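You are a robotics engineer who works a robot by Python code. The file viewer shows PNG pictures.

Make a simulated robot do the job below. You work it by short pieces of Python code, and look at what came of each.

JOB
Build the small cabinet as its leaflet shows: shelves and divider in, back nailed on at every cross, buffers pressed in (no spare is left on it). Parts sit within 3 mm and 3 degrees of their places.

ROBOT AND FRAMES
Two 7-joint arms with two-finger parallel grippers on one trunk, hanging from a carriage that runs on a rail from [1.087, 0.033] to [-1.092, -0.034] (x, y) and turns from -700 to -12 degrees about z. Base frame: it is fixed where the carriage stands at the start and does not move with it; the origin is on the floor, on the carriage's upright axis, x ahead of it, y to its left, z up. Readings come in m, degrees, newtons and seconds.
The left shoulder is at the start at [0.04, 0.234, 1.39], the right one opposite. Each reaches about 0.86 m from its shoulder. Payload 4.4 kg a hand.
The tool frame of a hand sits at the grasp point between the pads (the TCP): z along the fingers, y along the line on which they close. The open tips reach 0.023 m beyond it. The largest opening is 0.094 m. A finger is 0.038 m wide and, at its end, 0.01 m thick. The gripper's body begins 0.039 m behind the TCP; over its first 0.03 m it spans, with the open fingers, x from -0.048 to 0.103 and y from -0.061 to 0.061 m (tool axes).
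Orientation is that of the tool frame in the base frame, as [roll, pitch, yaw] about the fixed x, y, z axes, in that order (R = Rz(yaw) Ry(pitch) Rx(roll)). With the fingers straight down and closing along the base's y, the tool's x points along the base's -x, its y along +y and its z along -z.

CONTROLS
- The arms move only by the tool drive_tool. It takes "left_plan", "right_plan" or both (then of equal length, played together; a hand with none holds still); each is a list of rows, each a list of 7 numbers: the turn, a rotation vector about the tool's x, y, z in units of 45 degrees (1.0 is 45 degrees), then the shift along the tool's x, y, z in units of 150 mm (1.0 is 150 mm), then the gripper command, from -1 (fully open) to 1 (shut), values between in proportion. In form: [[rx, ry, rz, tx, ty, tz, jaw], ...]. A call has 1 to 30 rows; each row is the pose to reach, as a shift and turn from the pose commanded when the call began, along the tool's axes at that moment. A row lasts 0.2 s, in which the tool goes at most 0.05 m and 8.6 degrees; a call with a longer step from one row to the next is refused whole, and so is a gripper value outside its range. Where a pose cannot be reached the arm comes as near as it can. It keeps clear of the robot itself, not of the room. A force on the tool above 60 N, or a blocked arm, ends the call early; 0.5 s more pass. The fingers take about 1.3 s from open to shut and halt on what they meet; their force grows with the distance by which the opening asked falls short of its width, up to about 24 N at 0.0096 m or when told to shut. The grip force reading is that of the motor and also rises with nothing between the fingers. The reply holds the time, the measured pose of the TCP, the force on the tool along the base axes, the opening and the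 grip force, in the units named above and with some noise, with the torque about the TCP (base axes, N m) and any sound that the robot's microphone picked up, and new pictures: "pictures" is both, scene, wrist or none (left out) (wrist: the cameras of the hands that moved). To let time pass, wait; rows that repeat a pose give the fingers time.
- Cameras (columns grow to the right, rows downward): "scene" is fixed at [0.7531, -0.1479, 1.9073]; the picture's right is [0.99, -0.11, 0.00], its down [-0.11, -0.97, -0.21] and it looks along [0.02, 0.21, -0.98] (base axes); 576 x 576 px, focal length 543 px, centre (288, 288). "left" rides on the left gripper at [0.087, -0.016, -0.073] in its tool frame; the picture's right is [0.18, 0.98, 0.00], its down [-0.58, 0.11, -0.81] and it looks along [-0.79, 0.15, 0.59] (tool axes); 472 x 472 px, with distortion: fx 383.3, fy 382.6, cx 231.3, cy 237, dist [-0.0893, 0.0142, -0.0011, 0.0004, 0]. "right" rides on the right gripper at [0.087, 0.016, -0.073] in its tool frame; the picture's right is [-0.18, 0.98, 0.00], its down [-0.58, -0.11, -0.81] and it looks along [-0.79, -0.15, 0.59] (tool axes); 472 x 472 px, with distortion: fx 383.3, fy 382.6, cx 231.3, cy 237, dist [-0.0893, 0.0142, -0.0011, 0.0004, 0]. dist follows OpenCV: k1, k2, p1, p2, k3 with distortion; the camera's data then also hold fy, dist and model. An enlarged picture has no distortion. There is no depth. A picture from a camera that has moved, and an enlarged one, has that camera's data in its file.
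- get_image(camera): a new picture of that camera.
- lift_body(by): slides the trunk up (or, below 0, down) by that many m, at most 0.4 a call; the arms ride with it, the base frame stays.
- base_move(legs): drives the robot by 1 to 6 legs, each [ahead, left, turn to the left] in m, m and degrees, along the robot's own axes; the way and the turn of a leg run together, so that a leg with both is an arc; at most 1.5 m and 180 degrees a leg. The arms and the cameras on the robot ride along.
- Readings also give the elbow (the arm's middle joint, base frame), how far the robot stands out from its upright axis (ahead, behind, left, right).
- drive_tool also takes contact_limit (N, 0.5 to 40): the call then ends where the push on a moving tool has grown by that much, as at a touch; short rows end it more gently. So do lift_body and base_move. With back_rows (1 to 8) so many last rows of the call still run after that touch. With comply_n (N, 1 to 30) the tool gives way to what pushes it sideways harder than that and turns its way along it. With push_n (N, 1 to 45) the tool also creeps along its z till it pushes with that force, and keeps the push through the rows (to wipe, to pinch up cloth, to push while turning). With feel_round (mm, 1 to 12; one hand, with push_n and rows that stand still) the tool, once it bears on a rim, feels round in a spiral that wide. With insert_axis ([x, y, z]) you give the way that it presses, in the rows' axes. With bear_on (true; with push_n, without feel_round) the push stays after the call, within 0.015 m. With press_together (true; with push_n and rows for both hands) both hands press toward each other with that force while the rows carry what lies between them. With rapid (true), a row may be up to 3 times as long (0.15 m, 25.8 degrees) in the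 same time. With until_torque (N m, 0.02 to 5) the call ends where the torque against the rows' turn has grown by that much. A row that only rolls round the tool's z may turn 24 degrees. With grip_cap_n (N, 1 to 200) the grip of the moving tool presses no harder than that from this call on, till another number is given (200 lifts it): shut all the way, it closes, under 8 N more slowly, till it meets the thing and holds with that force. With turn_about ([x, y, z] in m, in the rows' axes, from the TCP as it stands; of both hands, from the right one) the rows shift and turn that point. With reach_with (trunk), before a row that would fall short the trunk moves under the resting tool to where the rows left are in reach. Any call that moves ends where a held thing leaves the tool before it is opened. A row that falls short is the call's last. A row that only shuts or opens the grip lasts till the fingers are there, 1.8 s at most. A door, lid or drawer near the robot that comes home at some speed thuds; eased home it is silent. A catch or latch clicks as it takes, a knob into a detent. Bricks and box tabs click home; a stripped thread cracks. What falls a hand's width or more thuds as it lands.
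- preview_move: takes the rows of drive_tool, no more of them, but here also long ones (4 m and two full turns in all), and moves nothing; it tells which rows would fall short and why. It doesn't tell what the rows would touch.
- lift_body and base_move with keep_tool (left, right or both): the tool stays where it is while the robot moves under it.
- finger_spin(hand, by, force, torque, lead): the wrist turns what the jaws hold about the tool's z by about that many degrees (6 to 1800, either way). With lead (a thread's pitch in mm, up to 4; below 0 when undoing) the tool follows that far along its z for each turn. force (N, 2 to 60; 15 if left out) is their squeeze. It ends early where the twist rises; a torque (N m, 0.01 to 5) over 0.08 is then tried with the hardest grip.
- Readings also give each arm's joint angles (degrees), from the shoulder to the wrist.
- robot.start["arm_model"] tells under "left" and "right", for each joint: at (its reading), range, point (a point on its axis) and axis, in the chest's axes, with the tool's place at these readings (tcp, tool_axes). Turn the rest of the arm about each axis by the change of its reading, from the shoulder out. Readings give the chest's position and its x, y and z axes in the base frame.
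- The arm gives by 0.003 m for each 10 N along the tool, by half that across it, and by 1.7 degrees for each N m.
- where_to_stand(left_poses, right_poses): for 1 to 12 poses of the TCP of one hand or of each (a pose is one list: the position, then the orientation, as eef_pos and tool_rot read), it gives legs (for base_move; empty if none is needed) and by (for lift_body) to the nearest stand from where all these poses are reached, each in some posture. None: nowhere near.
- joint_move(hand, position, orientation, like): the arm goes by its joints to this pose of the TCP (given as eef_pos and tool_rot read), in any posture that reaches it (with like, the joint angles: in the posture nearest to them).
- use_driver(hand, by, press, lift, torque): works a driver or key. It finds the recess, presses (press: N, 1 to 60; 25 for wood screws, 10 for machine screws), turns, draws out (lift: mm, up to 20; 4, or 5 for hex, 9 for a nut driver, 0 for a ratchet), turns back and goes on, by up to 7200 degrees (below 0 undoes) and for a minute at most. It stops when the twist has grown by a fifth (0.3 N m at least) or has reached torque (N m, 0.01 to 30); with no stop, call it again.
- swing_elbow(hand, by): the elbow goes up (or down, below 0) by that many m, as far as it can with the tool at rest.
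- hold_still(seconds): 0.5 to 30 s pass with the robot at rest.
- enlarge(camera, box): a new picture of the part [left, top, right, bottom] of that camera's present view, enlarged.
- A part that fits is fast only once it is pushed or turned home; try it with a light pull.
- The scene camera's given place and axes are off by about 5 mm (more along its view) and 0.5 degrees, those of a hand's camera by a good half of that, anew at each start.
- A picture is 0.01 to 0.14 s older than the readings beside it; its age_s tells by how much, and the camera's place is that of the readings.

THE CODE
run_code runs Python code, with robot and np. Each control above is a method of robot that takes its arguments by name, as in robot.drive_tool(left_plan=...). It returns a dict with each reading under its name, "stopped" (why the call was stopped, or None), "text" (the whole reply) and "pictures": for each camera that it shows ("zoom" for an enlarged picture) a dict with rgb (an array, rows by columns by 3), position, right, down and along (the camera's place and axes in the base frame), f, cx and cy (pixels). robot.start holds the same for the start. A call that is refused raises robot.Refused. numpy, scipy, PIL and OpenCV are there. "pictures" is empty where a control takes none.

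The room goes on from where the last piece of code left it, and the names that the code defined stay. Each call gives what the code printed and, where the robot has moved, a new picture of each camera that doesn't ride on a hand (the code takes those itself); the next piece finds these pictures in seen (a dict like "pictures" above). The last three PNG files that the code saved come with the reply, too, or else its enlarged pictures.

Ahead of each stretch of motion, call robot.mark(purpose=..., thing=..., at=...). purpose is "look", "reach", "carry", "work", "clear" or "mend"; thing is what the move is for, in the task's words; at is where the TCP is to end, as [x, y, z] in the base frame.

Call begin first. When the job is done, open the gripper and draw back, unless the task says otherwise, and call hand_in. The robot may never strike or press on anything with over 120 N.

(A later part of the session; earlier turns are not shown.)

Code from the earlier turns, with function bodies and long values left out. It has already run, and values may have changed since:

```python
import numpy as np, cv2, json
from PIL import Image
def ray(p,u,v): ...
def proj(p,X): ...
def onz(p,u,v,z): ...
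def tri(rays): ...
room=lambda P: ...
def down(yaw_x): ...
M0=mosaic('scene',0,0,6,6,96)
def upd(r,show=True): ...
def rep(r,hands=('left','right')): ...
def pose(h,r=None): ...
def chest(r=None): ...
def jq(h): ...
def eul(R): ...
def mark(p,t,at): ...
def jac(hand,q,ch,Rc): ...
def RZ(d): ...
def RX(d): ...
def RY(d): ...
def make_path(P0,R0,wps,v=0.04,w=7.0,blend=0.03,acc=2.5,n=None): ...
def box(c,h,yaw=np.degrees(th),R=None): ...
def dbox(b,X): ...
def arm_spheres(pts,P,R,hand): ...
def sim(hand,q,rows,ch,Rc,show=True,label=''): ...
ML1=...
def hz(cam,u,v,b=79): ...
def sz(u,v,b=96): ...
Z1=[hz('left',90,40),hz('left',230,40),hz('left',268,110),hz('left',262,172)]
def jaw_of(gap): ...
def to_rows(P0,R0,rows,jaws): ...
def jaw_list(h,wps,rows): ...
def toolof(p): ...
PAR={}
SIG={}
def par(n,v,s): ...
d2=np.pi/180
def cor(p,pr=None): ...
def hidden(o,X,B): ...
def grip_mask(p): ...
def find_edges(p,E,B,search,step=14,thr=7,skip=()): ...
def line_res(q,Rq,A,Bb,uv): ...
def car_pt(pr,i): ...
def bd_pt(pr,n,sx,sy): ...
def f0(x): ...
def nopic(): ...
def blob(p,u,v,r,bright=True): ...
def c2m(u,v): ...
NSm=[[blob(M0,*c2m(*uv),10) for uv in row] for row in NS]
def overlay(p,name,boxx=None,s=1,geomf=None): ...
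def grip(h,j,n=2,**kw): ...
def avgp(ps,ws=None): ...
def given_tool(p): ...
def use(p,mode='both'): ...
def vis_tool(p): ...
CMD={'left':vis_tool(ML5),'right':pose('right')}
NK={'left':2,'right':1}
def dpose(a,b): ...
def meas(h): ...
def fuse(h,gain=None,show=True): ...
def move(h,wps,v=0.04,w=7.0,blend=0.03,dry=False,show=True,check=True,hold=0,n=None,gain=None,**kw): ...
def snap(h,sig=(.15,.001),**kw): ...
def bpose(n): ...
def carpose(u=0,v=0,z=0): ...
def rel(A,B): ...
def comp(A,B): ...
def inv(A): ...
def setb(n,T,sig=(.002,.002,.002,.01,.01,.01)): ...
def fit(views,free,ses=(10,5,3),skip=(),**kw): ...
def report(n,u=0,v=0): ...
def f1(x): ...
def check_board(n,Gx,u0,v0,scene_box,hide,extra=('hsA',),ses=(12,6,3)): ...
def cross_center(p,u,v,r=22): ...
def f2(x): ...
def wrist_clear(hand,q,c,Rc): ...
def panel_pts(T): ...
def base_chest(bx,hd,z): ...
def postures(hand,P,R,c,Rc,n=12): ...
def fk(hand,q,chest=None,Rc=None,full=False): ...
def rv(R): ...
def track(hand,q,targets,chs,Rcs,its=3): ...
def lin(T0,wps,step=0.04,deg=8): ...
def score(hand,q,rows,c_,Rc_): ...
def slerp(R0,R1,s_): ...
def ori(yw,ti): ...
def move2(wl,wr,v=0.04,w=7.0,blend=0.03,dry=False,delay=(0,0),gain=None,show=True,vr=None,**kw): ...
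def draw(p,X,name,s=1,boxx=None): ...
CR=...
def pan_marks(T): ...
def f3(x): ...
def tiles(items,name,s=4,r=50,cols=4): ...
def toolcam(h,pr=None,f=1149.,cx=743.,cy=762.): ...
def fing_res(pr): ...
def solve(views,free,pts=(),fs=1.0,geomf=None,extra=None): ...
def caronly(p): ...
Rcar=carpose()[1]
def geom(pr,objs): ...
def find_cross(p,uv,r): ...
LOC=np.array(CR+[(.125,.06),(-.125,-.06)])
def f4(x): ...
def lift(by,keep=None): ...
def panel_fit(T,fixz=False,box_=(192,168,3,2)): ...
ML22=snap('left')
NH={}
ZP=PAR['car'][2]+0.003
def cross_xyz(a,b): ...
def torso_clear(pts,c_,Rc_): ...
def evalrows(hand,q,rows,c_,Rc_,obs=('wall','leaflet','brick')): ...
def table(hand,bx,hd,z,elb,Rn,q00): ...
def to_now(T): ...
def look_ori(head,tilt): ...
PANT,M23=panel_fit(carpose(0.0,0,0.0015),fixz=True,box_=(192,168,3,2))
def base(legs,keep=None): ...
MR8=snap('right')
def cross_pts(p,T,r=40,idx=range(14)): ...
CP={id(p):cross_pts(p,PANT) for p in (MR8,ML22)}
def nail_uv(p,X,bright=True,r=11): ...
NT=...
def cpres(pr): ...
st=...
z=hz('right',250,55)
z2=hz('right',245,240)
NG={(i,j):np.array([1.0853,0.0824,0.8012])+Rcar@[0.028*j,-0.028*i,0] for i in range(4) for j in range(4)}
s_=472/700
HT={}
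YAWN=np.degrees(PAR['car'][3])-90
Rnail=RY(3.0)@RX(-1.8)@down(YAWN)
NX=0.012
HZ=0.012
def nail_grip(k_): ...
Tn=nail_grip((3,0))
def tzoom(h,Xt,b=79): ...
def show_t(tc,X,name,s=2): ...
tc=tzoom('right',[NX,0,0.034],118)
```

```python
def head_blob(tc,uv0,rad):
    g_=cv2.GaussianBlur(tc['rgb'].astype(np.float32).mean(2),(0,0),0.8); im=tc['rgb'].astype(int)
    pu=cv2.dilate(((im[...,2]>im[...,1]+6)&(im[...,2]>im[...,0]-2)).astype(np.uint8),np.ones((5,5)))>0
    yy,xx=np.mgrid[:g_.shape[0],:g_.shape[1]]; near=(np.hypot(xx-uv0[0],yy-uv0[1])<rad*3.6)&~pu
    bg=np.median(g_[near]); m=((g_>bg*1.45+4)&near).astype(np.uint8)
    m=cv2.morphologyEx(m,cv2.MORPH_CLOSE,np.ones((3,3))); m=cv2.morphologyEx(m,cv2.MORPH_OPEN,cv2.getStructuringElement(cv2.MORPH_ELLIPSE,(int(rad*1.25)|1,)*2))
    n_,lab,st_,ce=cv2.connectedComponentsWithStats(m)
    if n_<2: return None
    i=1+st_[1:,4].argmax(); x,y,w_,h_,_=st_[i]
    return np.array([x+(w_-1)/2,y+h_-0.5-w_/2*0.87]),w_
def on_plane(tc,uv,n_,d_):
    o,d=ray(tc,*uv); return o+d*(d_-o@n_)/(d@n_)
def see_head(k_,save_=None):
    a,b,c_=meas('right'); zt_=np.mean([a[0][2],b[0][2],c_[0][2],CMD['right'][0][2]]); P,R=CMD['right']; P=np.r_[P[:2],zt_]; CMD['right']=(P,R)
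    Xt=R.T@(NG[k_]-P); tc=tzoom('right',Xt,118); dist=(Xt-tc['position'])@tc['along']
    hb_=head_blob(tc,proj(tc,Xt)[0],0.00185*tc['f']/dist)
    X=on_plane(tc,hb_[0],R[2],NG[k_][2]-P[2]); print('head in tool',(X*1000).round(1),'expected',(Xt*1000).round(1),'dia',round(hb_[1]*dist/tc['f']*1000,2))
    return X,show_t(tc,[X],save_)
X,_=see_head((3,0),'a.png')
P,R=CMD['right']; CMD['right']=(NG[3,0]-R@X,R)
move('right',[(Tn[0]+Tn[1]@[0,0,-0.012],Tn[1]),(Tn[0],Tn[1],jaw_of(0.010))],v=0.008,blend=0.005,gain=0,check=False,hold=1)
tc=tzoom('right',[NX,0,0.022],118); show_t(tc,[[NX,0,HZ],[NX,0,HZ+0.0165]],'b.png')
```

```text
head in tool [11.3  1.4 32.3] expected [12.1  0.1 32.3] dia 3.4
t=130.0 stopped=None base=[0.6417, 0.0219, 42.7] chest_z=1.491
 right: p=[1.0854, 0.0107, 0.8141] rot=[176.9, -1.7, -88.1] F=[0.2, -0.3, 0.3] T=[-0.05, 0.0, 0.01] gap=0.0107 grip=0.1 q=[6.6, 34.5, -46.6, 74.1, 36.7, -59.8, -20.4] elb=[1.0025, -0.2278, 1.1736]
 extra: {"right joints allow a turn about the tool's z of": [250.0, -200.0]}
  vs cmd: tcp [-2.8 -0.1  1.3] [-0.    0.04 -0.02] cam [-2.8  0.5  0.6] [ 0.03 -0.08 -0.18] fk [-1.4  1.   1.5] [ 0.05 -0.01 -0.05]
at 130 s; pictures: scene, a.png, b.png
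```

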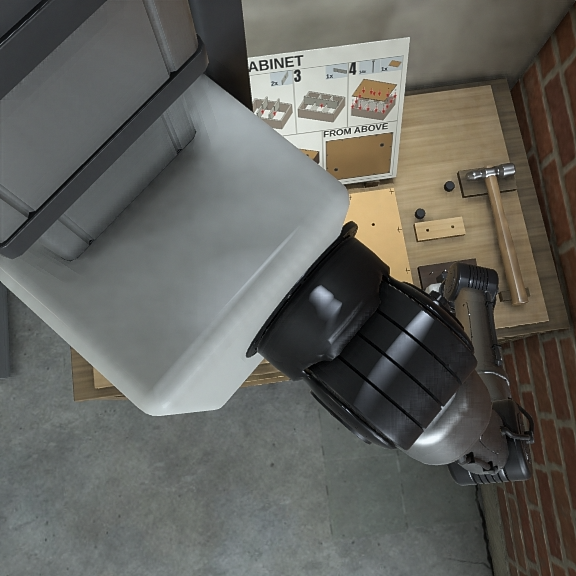

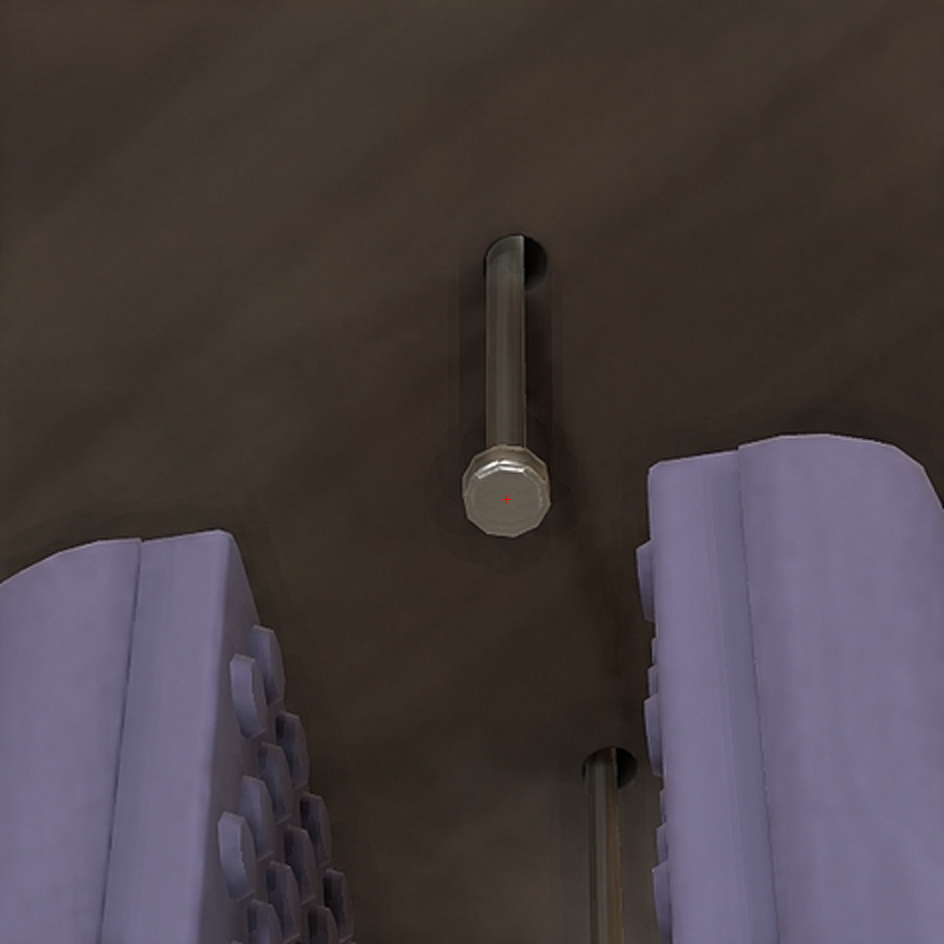

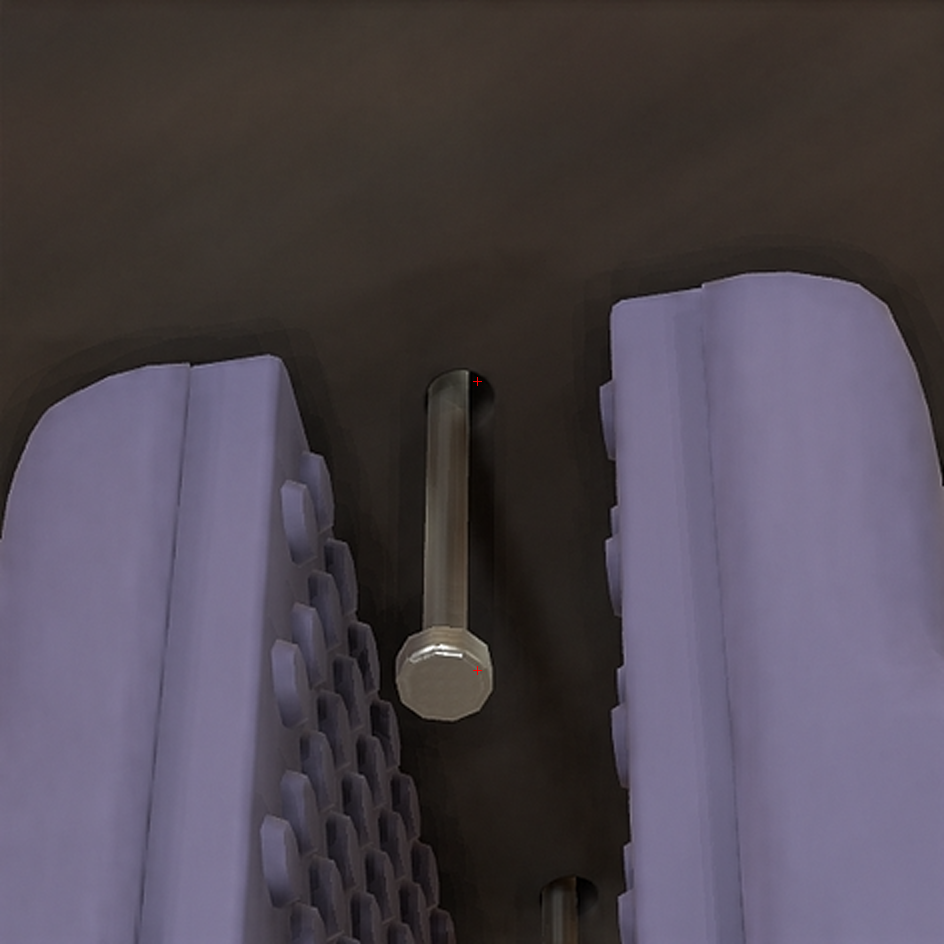

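```python
mark('reach','nail',nail_grip((3,0))[0])
P,R=CMD['right']
r=move('right',[(P+R@[0,-0.0006,0],R,1.0)],n=1,check=False,pictures='none')
r=robot.hold_still(seconds=0.5); upd(r,False); rep(r,['right'])
tc=tzoom('right',np.array([NX,0,HZ]),160); show_t(tc,[[NX,0,HZ],[NX,0,0.023]],'a.png')
```

```text
t=131.0 stopped=None base=[0.6417, 0.0219, 42.7] chest_z=1.491
 right: p=[1.0877, 0.0116, 0.8133] rot=[176.9, -1.7, -88.1] F=[0.6, -0.1, 0.1] T=[0.04, 0.02, 0.02] gap=0.0023 grip=23.9 q=[6.7, 34.5, -46.6, 73.9, 36.8, -59.8, -20.5] elb=[1.0009, -0.228, 1.1706]
 extra: {"right joints allow a turn about the tool's z of": [250.0, -200.0]}
  vs cmd: tcp [-1.1  0.8  0.5] [-0.    0.04 -0.02] cam [-1.2 -0.   0.9] [ 0.04  0.   -0.05] fk [-0.9  0.7  1.4] [-0.03 -0.01 -0.09]
t=131.5 stopped=None base=[0.6417, 0.0219, 42.7] chest_z=1.491
 right: p=[1.0876, 0.0115, 0.8133] rot=[176.9, -1.7, -88.1] F=[0.0, 0.1, -0.8] T=[0.01, 0.0, 0.01] gap=0.0023 grip=23.5 q=[6.7, 34.5, -46.6, 73.9, 36.8, -59.8, -20.5] elb=[1.0009, -0.228, 1.1706]
 extra: {'left_mean force': [0.41, -0.22, -0.01], 'right_mean force': [0.45, 0.18, -0.2]}
at 132 s; pictures: scene, a.png
```

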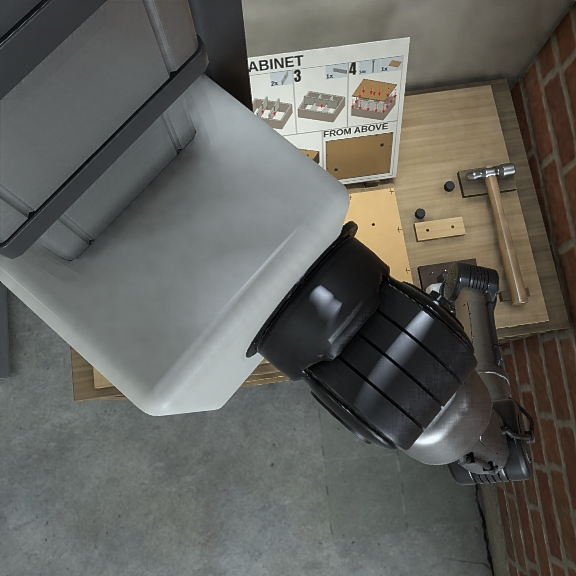

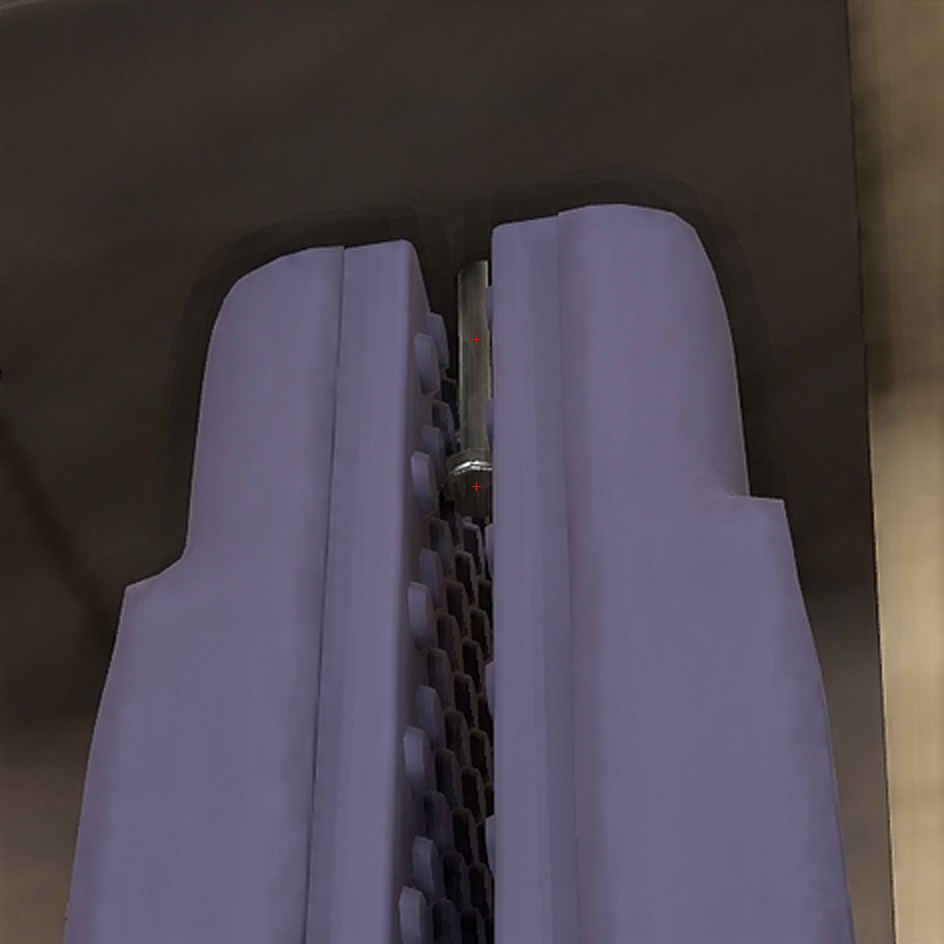

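```python
print(CR, YAWN, ZP)
c=cross_xyz(0.1725,0.1225); print(c)
P,R=CMD['right']; Rd=down(YAWN); print(eul(Rd))
mark('carry','nail',[P[0],P[1],0.945])
r=move('right',[(P-R[:,2]*0.03,R),(np.r_[P[0]+0.002,P[1]+0.002,0.945],Rd)],v=0.025,blend=0.01,pictures='none')
tc=tzoom('right',np.array([NX,0,0.025]),160); show_t(tc,[[NX,0,HZ],[NX,0,0.023],[NX,0,0.037]],'a.png')
```

```text
[(-0.1725, -0.1225), (-0.1725, 0.1225), (-0.09, -0.1225), (-0.09, 0.1225), (0, -0.1225), (0, 0.1225), (0.09, -0.1225), (0.09, 0.1225), (0.1725, -0.1225), (0.1725, 0.1225), (-0.1725, -0.042), (-0.1725, 0.042), (0.1725, -0.042), (0.1725, 0.042)] -88.17483082016973 0.8851164983773969
[1.0056 0.2382 0.8851]
[-179.99999999999997, 0.0, -88.17483082016973]
sim 8 rows q [  3.  47. -42. 103.  37. -74.  -9.] elb [ 1.033 -0.288  1.222] err 0.0 0.0 margin 41.0 j 4 {'carcass': (0.019, 'body')}
t=133.4 stopped=None base=[0.6417, 0.0219, 42.7] chest_z=1.491
 right: p=[1.0889, 0.0118, 0.945] rot=[180.0, 0.1, -88.2] F=[0.0, -1.1, -0.2] T=[0.01, 0.03, -0.03] gap=0.0023 grip=24.6 q=[3.3, 46.9, -42.3, 103.4, 37.0, -73.8, -9.1] elb=[1.0316, -0.2893, 1.2225]
 extra: {"right joints allow a turn about the tool's z of": [240.0, -210.0]}
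  vs cmd: tcp [-1.7 -1.1 -0. ] [ 0.1   0.   -0.03] cam [-1.8 -0.4  0.2] [ 0.11 -0.05 -0.21] fk [-1.   0.7  0.1] [0.08 0.01 0.01]
at 133 s; pictures: scene, a.png
```

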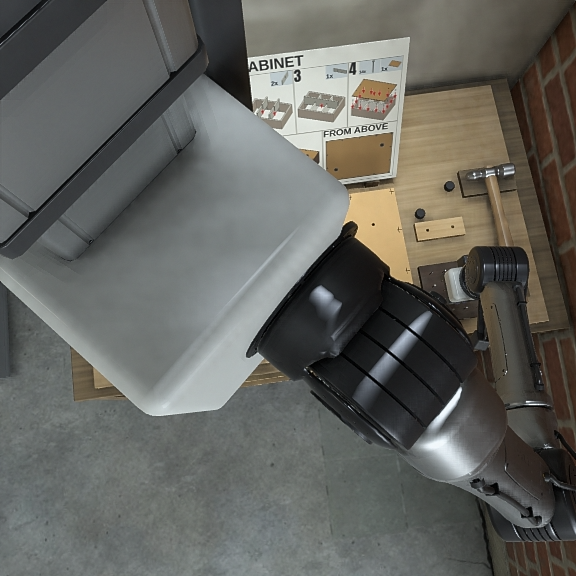

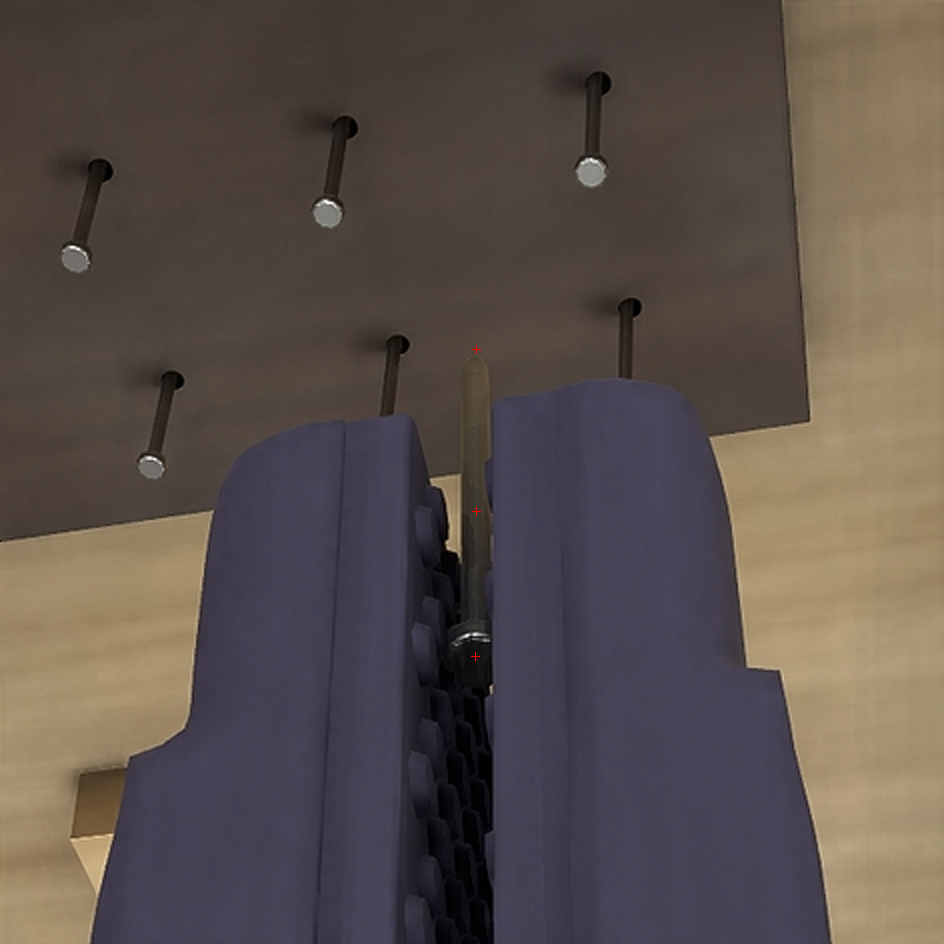

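```python
TIP=np.array([NX,0,0.037]); Rd=down(YAWN)
def over(cr,hov,tip=TIP): return cross_xyz(*cr)+[0,0,hov]-Rd@tip
cr=(0.1725,-0.1225)
mark('carry','nail',over(cr,0))
r=move('right',[(over(cr,0.026),Rd),(over(cr,0.010),Rd)],v=0.03,blend=0.012,pictures='none')
P,R=CMD['right']; Xc=R.T@(cross_xyz(*cr)-P)
tc=tzoom('right',(Xc+TIP)/2,118); show_t(tc,[Xc,TIP],'a.png')
```

```text
sim 6 rows q [ -3.  45. -45. 110.  28. -74.  -1.] elb [ 1.001 -0.301  1.208] err 0.0 0.0 margin 32.0 j 4 {}
t=135.0 stopped=None base=[0.6417, 0.0219, 42.7] chest_z=1.4911
 right: p=[1.011, 0.0066, 0.9329] rot=[180.0, 0.1, -88.2] F=[0.3, -1.4, -0.1] T=[-0.03, 0.0, 0.02] gap=0.0023 grip=23.9 q=[-3.1, 44.6, -45.4, 109.9, 28.1, -74.6, -1.1] elb=[1.001, -0.301, 1.2071]
 extra: {"right joints allow a turn about the tool's z of": [200.0, -230.0]}
  vs cmd: tcp [-2.   1.2  0.8] [ 0.1   0.   -0.03] cam [-3.2  1.5  1.4] [ 0.12  0.05 -0.17] fk [-1.6  1.5  1.6] [ 0.15  0.05 -0.04]
at 135 s; pictures: scene, a.png
```

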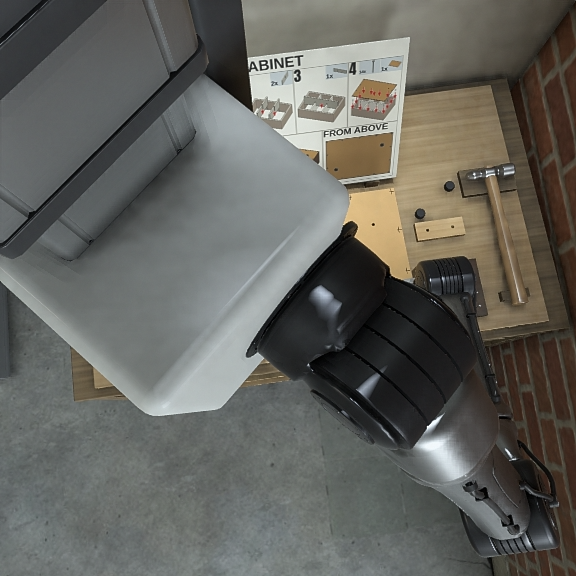

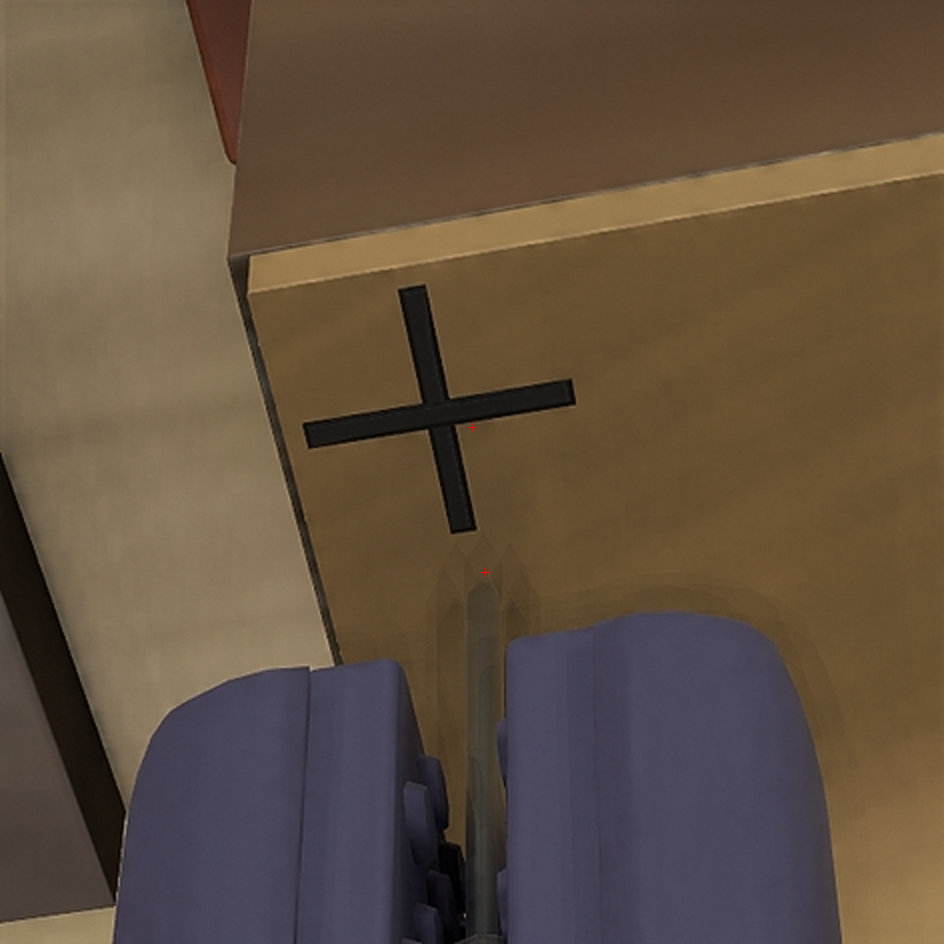

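```python
def cross_centre(tc,uv0):
    g_=tc['rgb'].astype(np.float32); r_=g_[...,0]
    yy,xx=np.mgrid[:r_.shape[0],:r_.shape[1]]; near=np.hypot(xx-uv0[0],yy-uv0[1])<110
    im=tc['rgb'].astype(int); wood=near&(im[...,0]>im[...,2]+25); bg=np.median(r_[wood])
    m=((r_<bg*0.5)&(im[...,2]<=im[...,0]+6)).astype(np.uint8)
    m=cv2.morphologyEx(m,cv2.MORPH_OPEN,np.ones((5,5)))
    dt=cv2.distanceTransform(m,cv2.DIST_L2,5)
    # correlate with a cross template
    best=None
    R=CMD['right'][1]; X0=on_plane(tc,uv0,R[2],ZP-CMD['right'][0][2])
    ax=[R.T@PANT[1][:,0],R.T@PANT[1][:,1]]; T=np.zeros((181,181),np.float32); c0=proj(tc,X0)[0]
    for a_,b_ in ((ax[0],ax[1]),(ax[1],ax[0])):
        q=proj(tc,[X0+a_*s1*0.0045+b_*s2*0.0006 for s1,s2 in((1,1),(1,-1),(-1,-1),(-1,1))])-c0+90
        cv2.fillConvexPoly(T,np.round(q*16).astype(np.int32),1.0,cv2.LINE_8,4)
    T=T-cv2.GaussianBlur(T,(0,0),6)
    cc=cv2.filter2D(m.astype(np.float32),-1,T,borderType=cv2.BORDER_CONSTANT); cc[~near]=-1e9
    v,u=np.unravel_index(cc.argmax(),cc.shape); return np.array([u,v],float),cc.max()/np.maximum(T,0).sum()
def ztrue(h='right'):
    a,b,c_=meas(h); return np.mean([a[0][2],b[0][2],c_[0][2],CMD[h][0][2]])
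def see_cross(cr,save_=None):
    z=ztrue(); P,R=CMD['right']; P=np.r_[P[:2],z]; CMD['right']=(P,R)
    Xc=R.T@(cross_xyz(*cr)-P); tc=tzoom('right',(Xc+TIP)/2,118)
    uv,s=cross_centre(tc,proj(tc,Xc)[0]); X=on_plane(tc,uv,R[2],ZP-P[2])
    print('cross in tool',(X*1000).round(1),'expected',(Xc*1000).round(1),'score',round(float(s),2))
    return X,show_t(tc,[X,TIP],save_),tc,s
X,im,tc,s=see_cross(cr,'a.png')
# the nail's tip
for uv in [(484/2,582/2)]:
    print(on_plane(tc,uv,np.array([0,0,1.]),0.0365)*1000)
```

```text
cross in tool [12.7 -2.  48. ] expected [12.3 -0.5 48. ] score 0.81
[12.2373  0.0122 36.5   ]
at 135 s; pictures: a.png
```

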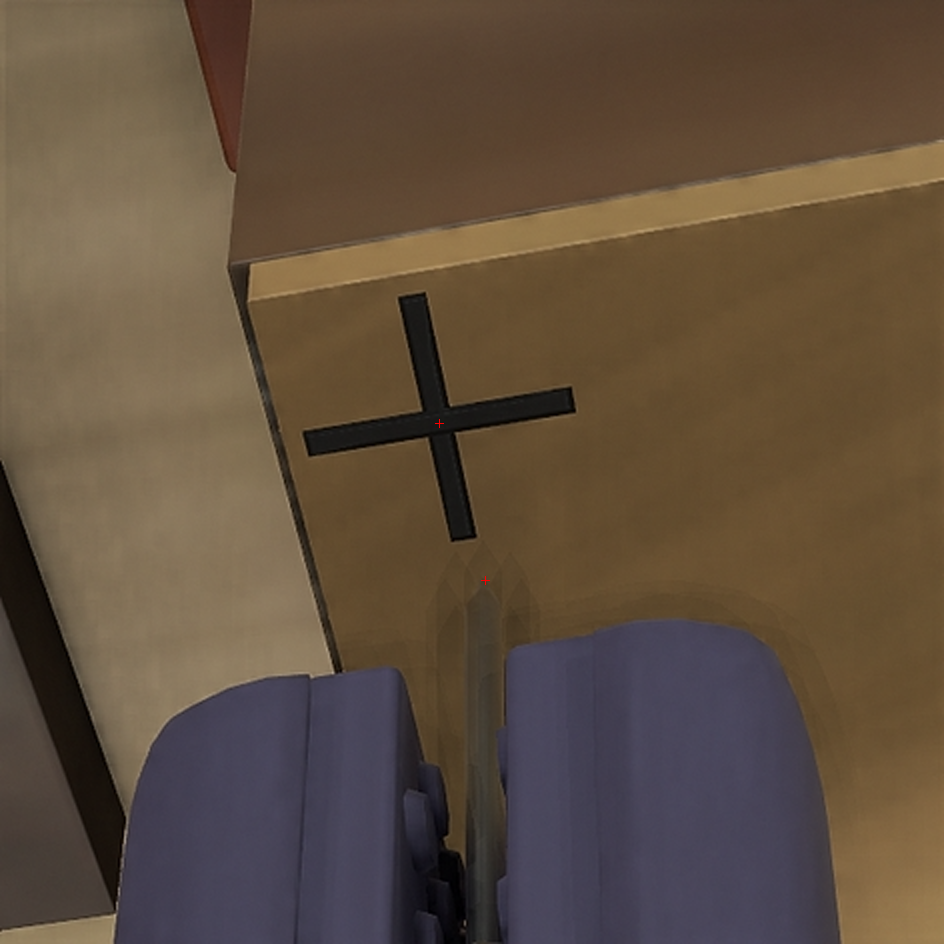

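```python
P,R=CMD['right']; d=R@np.array([0.0003,-0.0013,0])
mark('carry','nail',over(cr,0))
r=move('right',[(P+d+[0,0,-0.005],R),(P+d+[0,0,-0.014],R)],n=6,blend=0.002,check=False,contact_limit=4,pictures='none')
print(r['text'][:300])
tc=tzoom('right',TIP,118); show_t(tc,[TIP],'a.png')
```

```text
t=136.7 stopped=stopped in row 6 (right hand): the force on the tool changed by as much as was asked; the commanded pose now lies on the row's line, as far along as the tool got base=[0.6417, 0.0219, 42.7] chest_z=1.491
 right: p=[1.0109, 0.0063, 0.924] rot=[180.0, 0.1, -88.2] F=[0.7, 0.0, 1.0] T=[0.0, 0.03, 0.0] gap=0.0023 grip=24.0 q=[-3.0, 43.9, -45.7, 107.9, 27.8, -73.3, -1.7] elb=[0.9972, -0.2988, 1.2035]
 extra: {"right joints allow a turn about the tool's z of": [200.0, -230.0], 'stopped in row 6 (right hand)': "the force on the tool changed by as much as was asked; the commanded pose now lies on the row's line, as far along as the tool got"}
  vs cmd: tcp [-2.9  0.9  4.9] [ 0.08 -0.   -0.01] cam [-1.9 -0.2  3.4] [ 0.16 -0.02 -0.1 ] fk [-1.4  1.3  4.4] [ 0.11  0.06 -0.06]
time_s: 136.7
left_eef_pos: [0.5553, 0.2155, 0.9593]
left_tool_rot: [-179.8, 9.9, 178.0]
left_contact_force: [0.2, -0.1, -0.1]
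left_wrist_torque: [0.0, -0.01, -0.01]
left_finger_gap: 0.0309
left_grasp_force: 0.1
left_joint angles: [-33.0, 45.1, -46.8, 126.8, -2.3, -63.7, 17.1]
left_elbow: [0.2416, 0
at 137 s; pictures: scene, a.png
```

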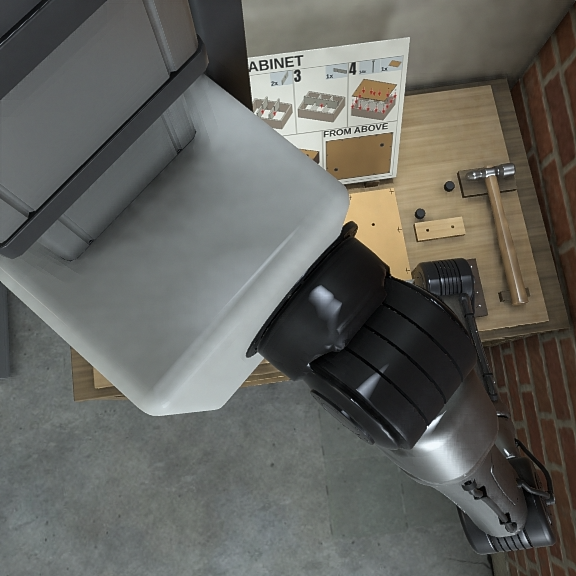

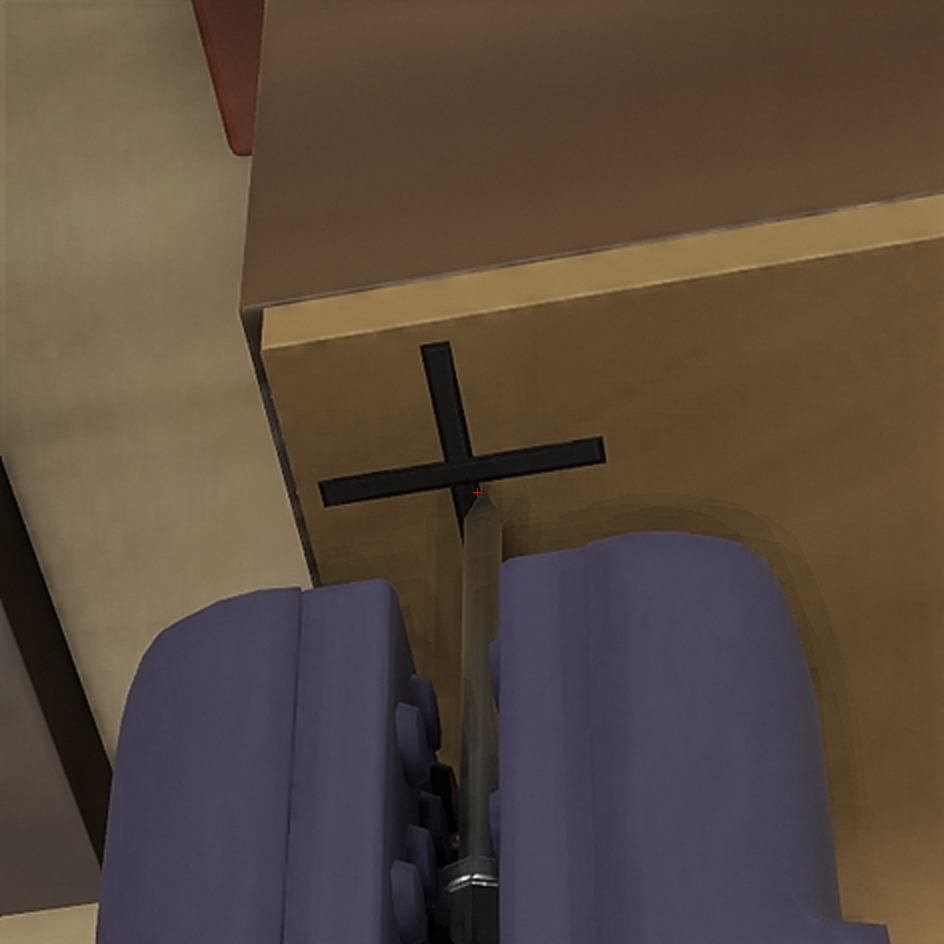

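```python
mark('work','nail',over(cr,-0.002))
r=robot.drive_tool(right_plan=[[0,0,0,0,0,0,1]]*4,push_n=18,pictures='none'); upd(r,False); rep(r,['right'])
tc=tzoom('right',np.array([NX,0,0.028]),118); show_t(tc,[TIP,[NX,0,HZ]],'a.png')
```

```text
t=137.6 stopped=None base=[0.6417, 0.0219, 42.7] chest_z=1.4912
 right: p=[1.0127, 0.0052, 0.9221] rot=[179.9, 0.3, -88.1] F=[-1.0, -0.4, 18.4] T=[-0.04, 0.05, 0.0] gap=0.0023 grip=24.2 q=[-2.9, 43.8, -45.7, 107.6, 27.8, -73.0, -1.9] elb=[0.9979, -0.2992, 1.2018]
 extra: {'left_mean force': [-0.05, -0.06, 0.24], 'right_mean force': [-0.62, -0.53, 14.38], "right joints allow a turn about the tool's z of": [200.0, -230.0]}
at 138 s; pictures: scene, a.png
```

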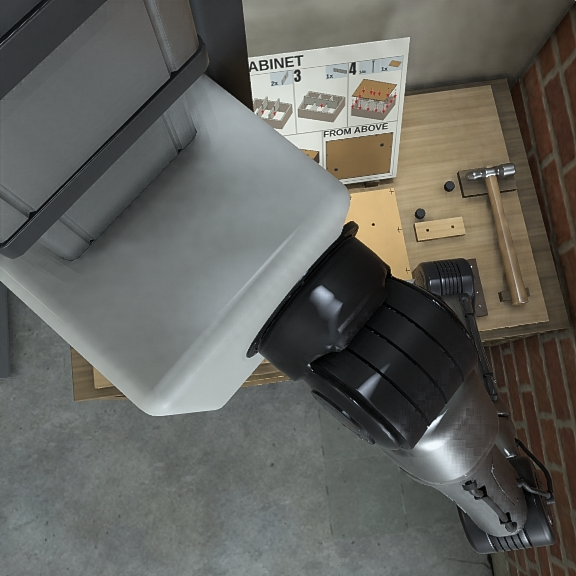

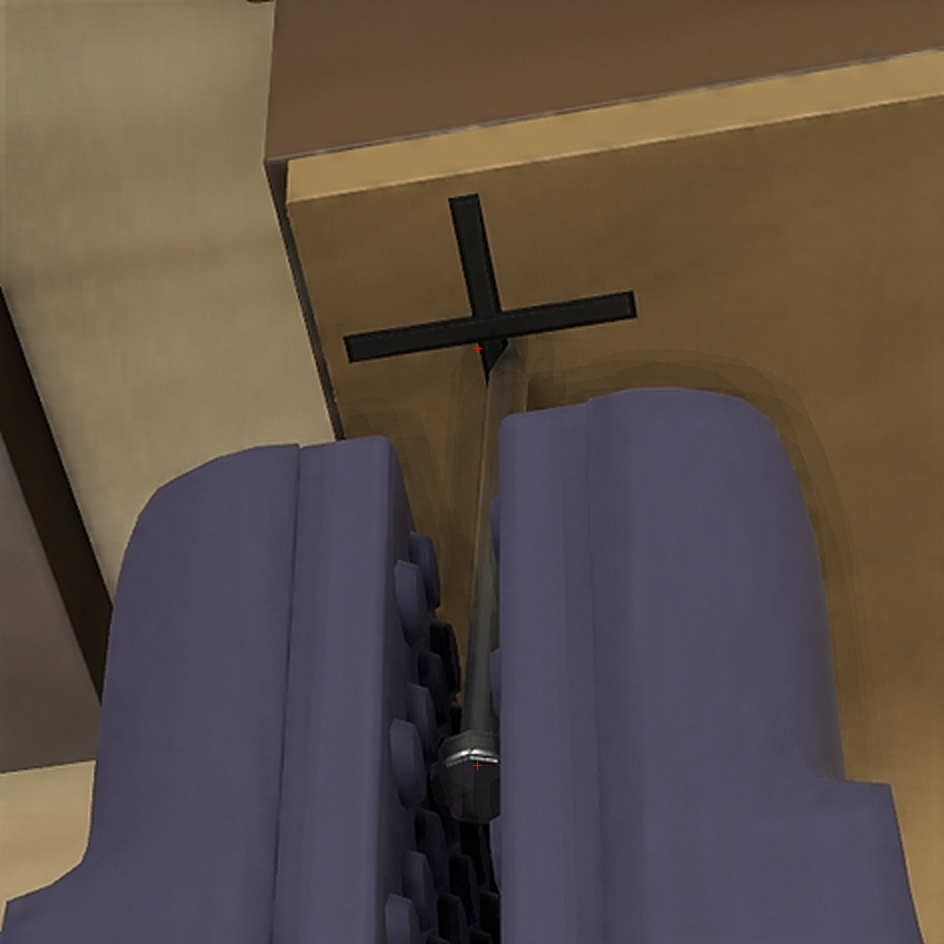

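```python
g=robot.get_image(camera='left'); print(g['text'][:600])
Image.fromarray(g['pictures']['left']['rgb']).resize((944,944)).save('b.png')
tc=tzoom('right',np.array([NX,0,0.034]),79); show_t(tc,[TIP],'a.png')
```

```text
taken
at 138 s; pictures: b.png, a.png
```

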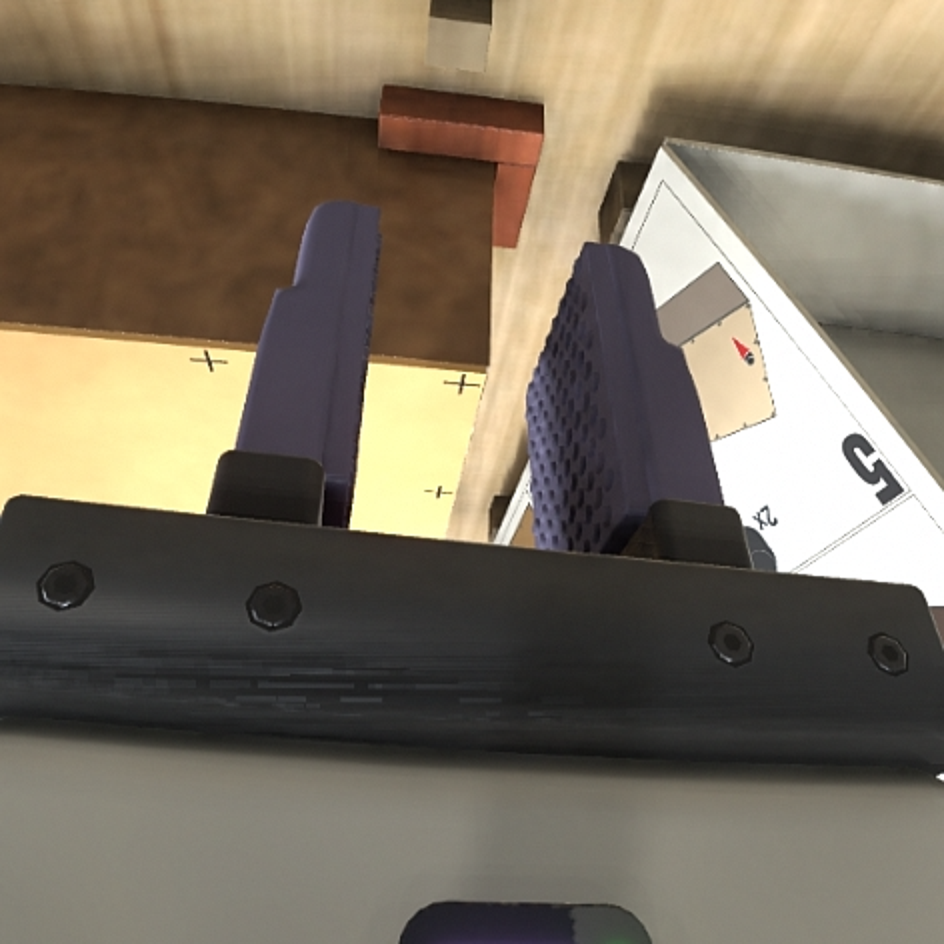

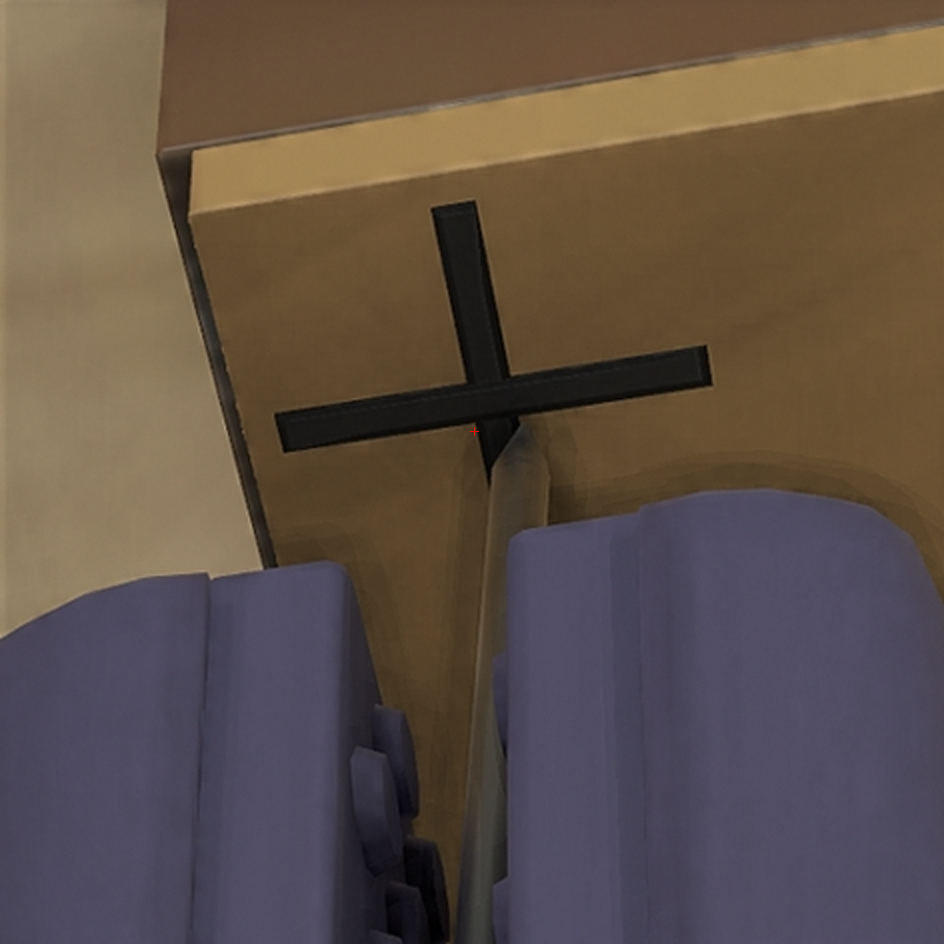

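```python
rows=[[0,0,0,0,y/0.15,0,1] for y in (0.0008,0.0016,0.0018,0.0018,0.0018)]
r=robot.drive_tool(right_plan=rows,push_n=28,pictures='none'); upd(r,False); rep(r,['right'])
tc=tzoom('right',np.array([NX,0,0.028]),118); show_t(tc,[TIP,[NX,0,HZ]],'a.png')
```

```text
t=138.9 stopped=None base=[0.6417, 0.0219, 42.7] chest_z=1.4898
 right: p=[1.0131, 0.0052, 0.9163] rot=[-179.9, 0.4, -88.0] F=[-1.0, -1.0, 26.8] T=[-0.03, 0.08, 0.02] gap=0.0023 grip=23.9 q=[-3.0, 43.3, -45.9, 106.6, 27.3, -72.2, -2.1] elb=[0.9937, -0.2987, 1.2005]
 extra: {'left_mean force': [-0.33, 0.23, 0.13], 'right_mean force': [-0.98, 0.0, 22.05], "right joints allow a turn about the tool's z of": [200.0, -230.0]}
at 139 s; pictures: scene, a.png
```

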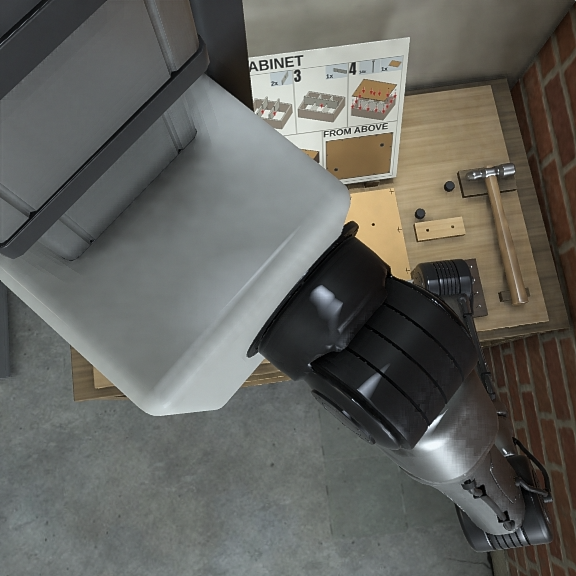

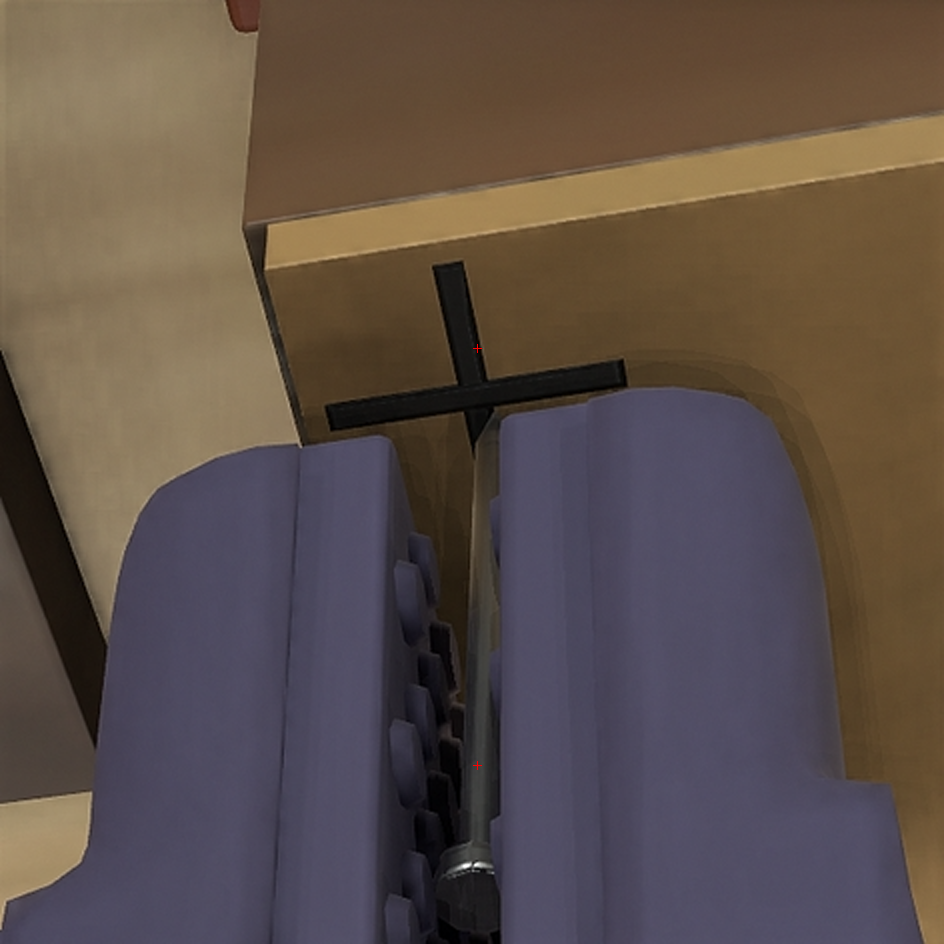

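```python
r=robot.hold_still(seconds=0.5); upd(r,False); rep(r,['right'])
import os; print(sorted(os.listdir('.')))
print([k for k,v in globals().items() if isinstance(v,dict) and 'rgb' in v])
```

```text
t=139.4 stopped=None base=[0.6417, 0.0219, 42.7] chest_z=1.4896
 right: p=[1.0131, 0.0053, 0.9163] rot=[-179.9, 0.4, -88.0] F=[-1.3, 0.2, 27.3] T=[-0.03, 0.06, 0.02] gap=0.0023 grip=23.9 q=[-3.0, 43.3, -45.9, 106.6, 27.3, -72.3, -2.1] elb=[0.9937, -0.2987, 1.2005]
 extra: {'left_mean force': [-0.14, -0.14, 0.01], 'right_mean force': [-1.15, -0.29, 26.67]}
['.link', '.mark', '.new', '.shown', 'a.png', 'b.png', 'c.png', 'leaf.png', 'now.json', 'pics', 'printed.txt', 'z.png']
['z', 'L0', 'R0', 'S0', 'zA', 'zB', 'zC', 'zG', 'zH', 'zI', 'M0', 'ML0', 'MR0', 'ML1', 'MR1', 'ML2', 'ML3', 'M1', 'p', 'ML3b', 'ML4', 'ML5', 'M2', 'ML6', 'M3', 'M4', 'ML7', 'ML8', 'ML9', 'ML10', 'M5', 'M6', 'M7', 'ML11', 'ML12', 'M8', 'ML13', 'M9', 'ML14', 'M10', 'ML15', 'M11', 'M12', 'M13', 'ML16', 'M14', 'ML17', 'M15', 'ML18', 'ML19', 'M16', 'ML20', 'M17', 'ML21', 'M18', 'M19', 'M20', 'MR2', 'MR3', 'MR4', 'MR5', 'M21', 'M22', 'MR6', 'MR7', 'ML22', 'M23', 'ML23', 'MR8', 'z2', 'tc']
at 139 s; pictures: scene
```

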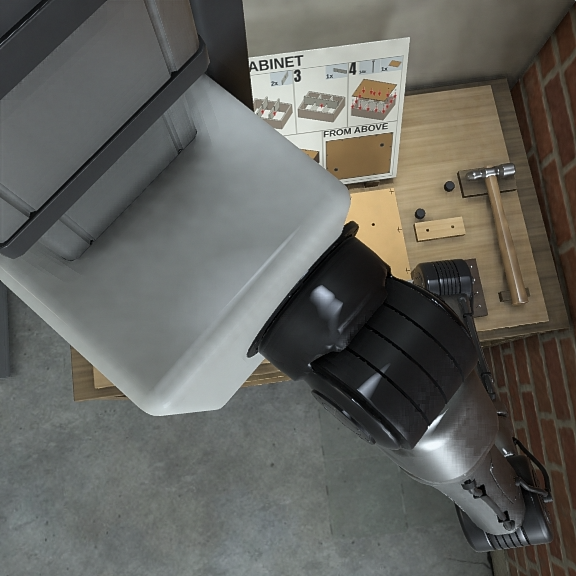

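```python
a=robot.enlarge(camera='scene',box=[315,40,411,136])['pictures']['zoom']['rgb']
b=robot.enlarge(camera='scene',box=[400,150,530,280])['pictures']['zoom']['rgb']
Image.fromarray(a).resize((1000,1000),Image.BICUBIC).save('a.png'); Image.fromarray(b).resize((1000,1000),Image.BICUBIC).save('b.png')
Image.open('leaf.png').save('c.png')
```

```text
at 139 s; pictures: a.png, b.png, c.png
```

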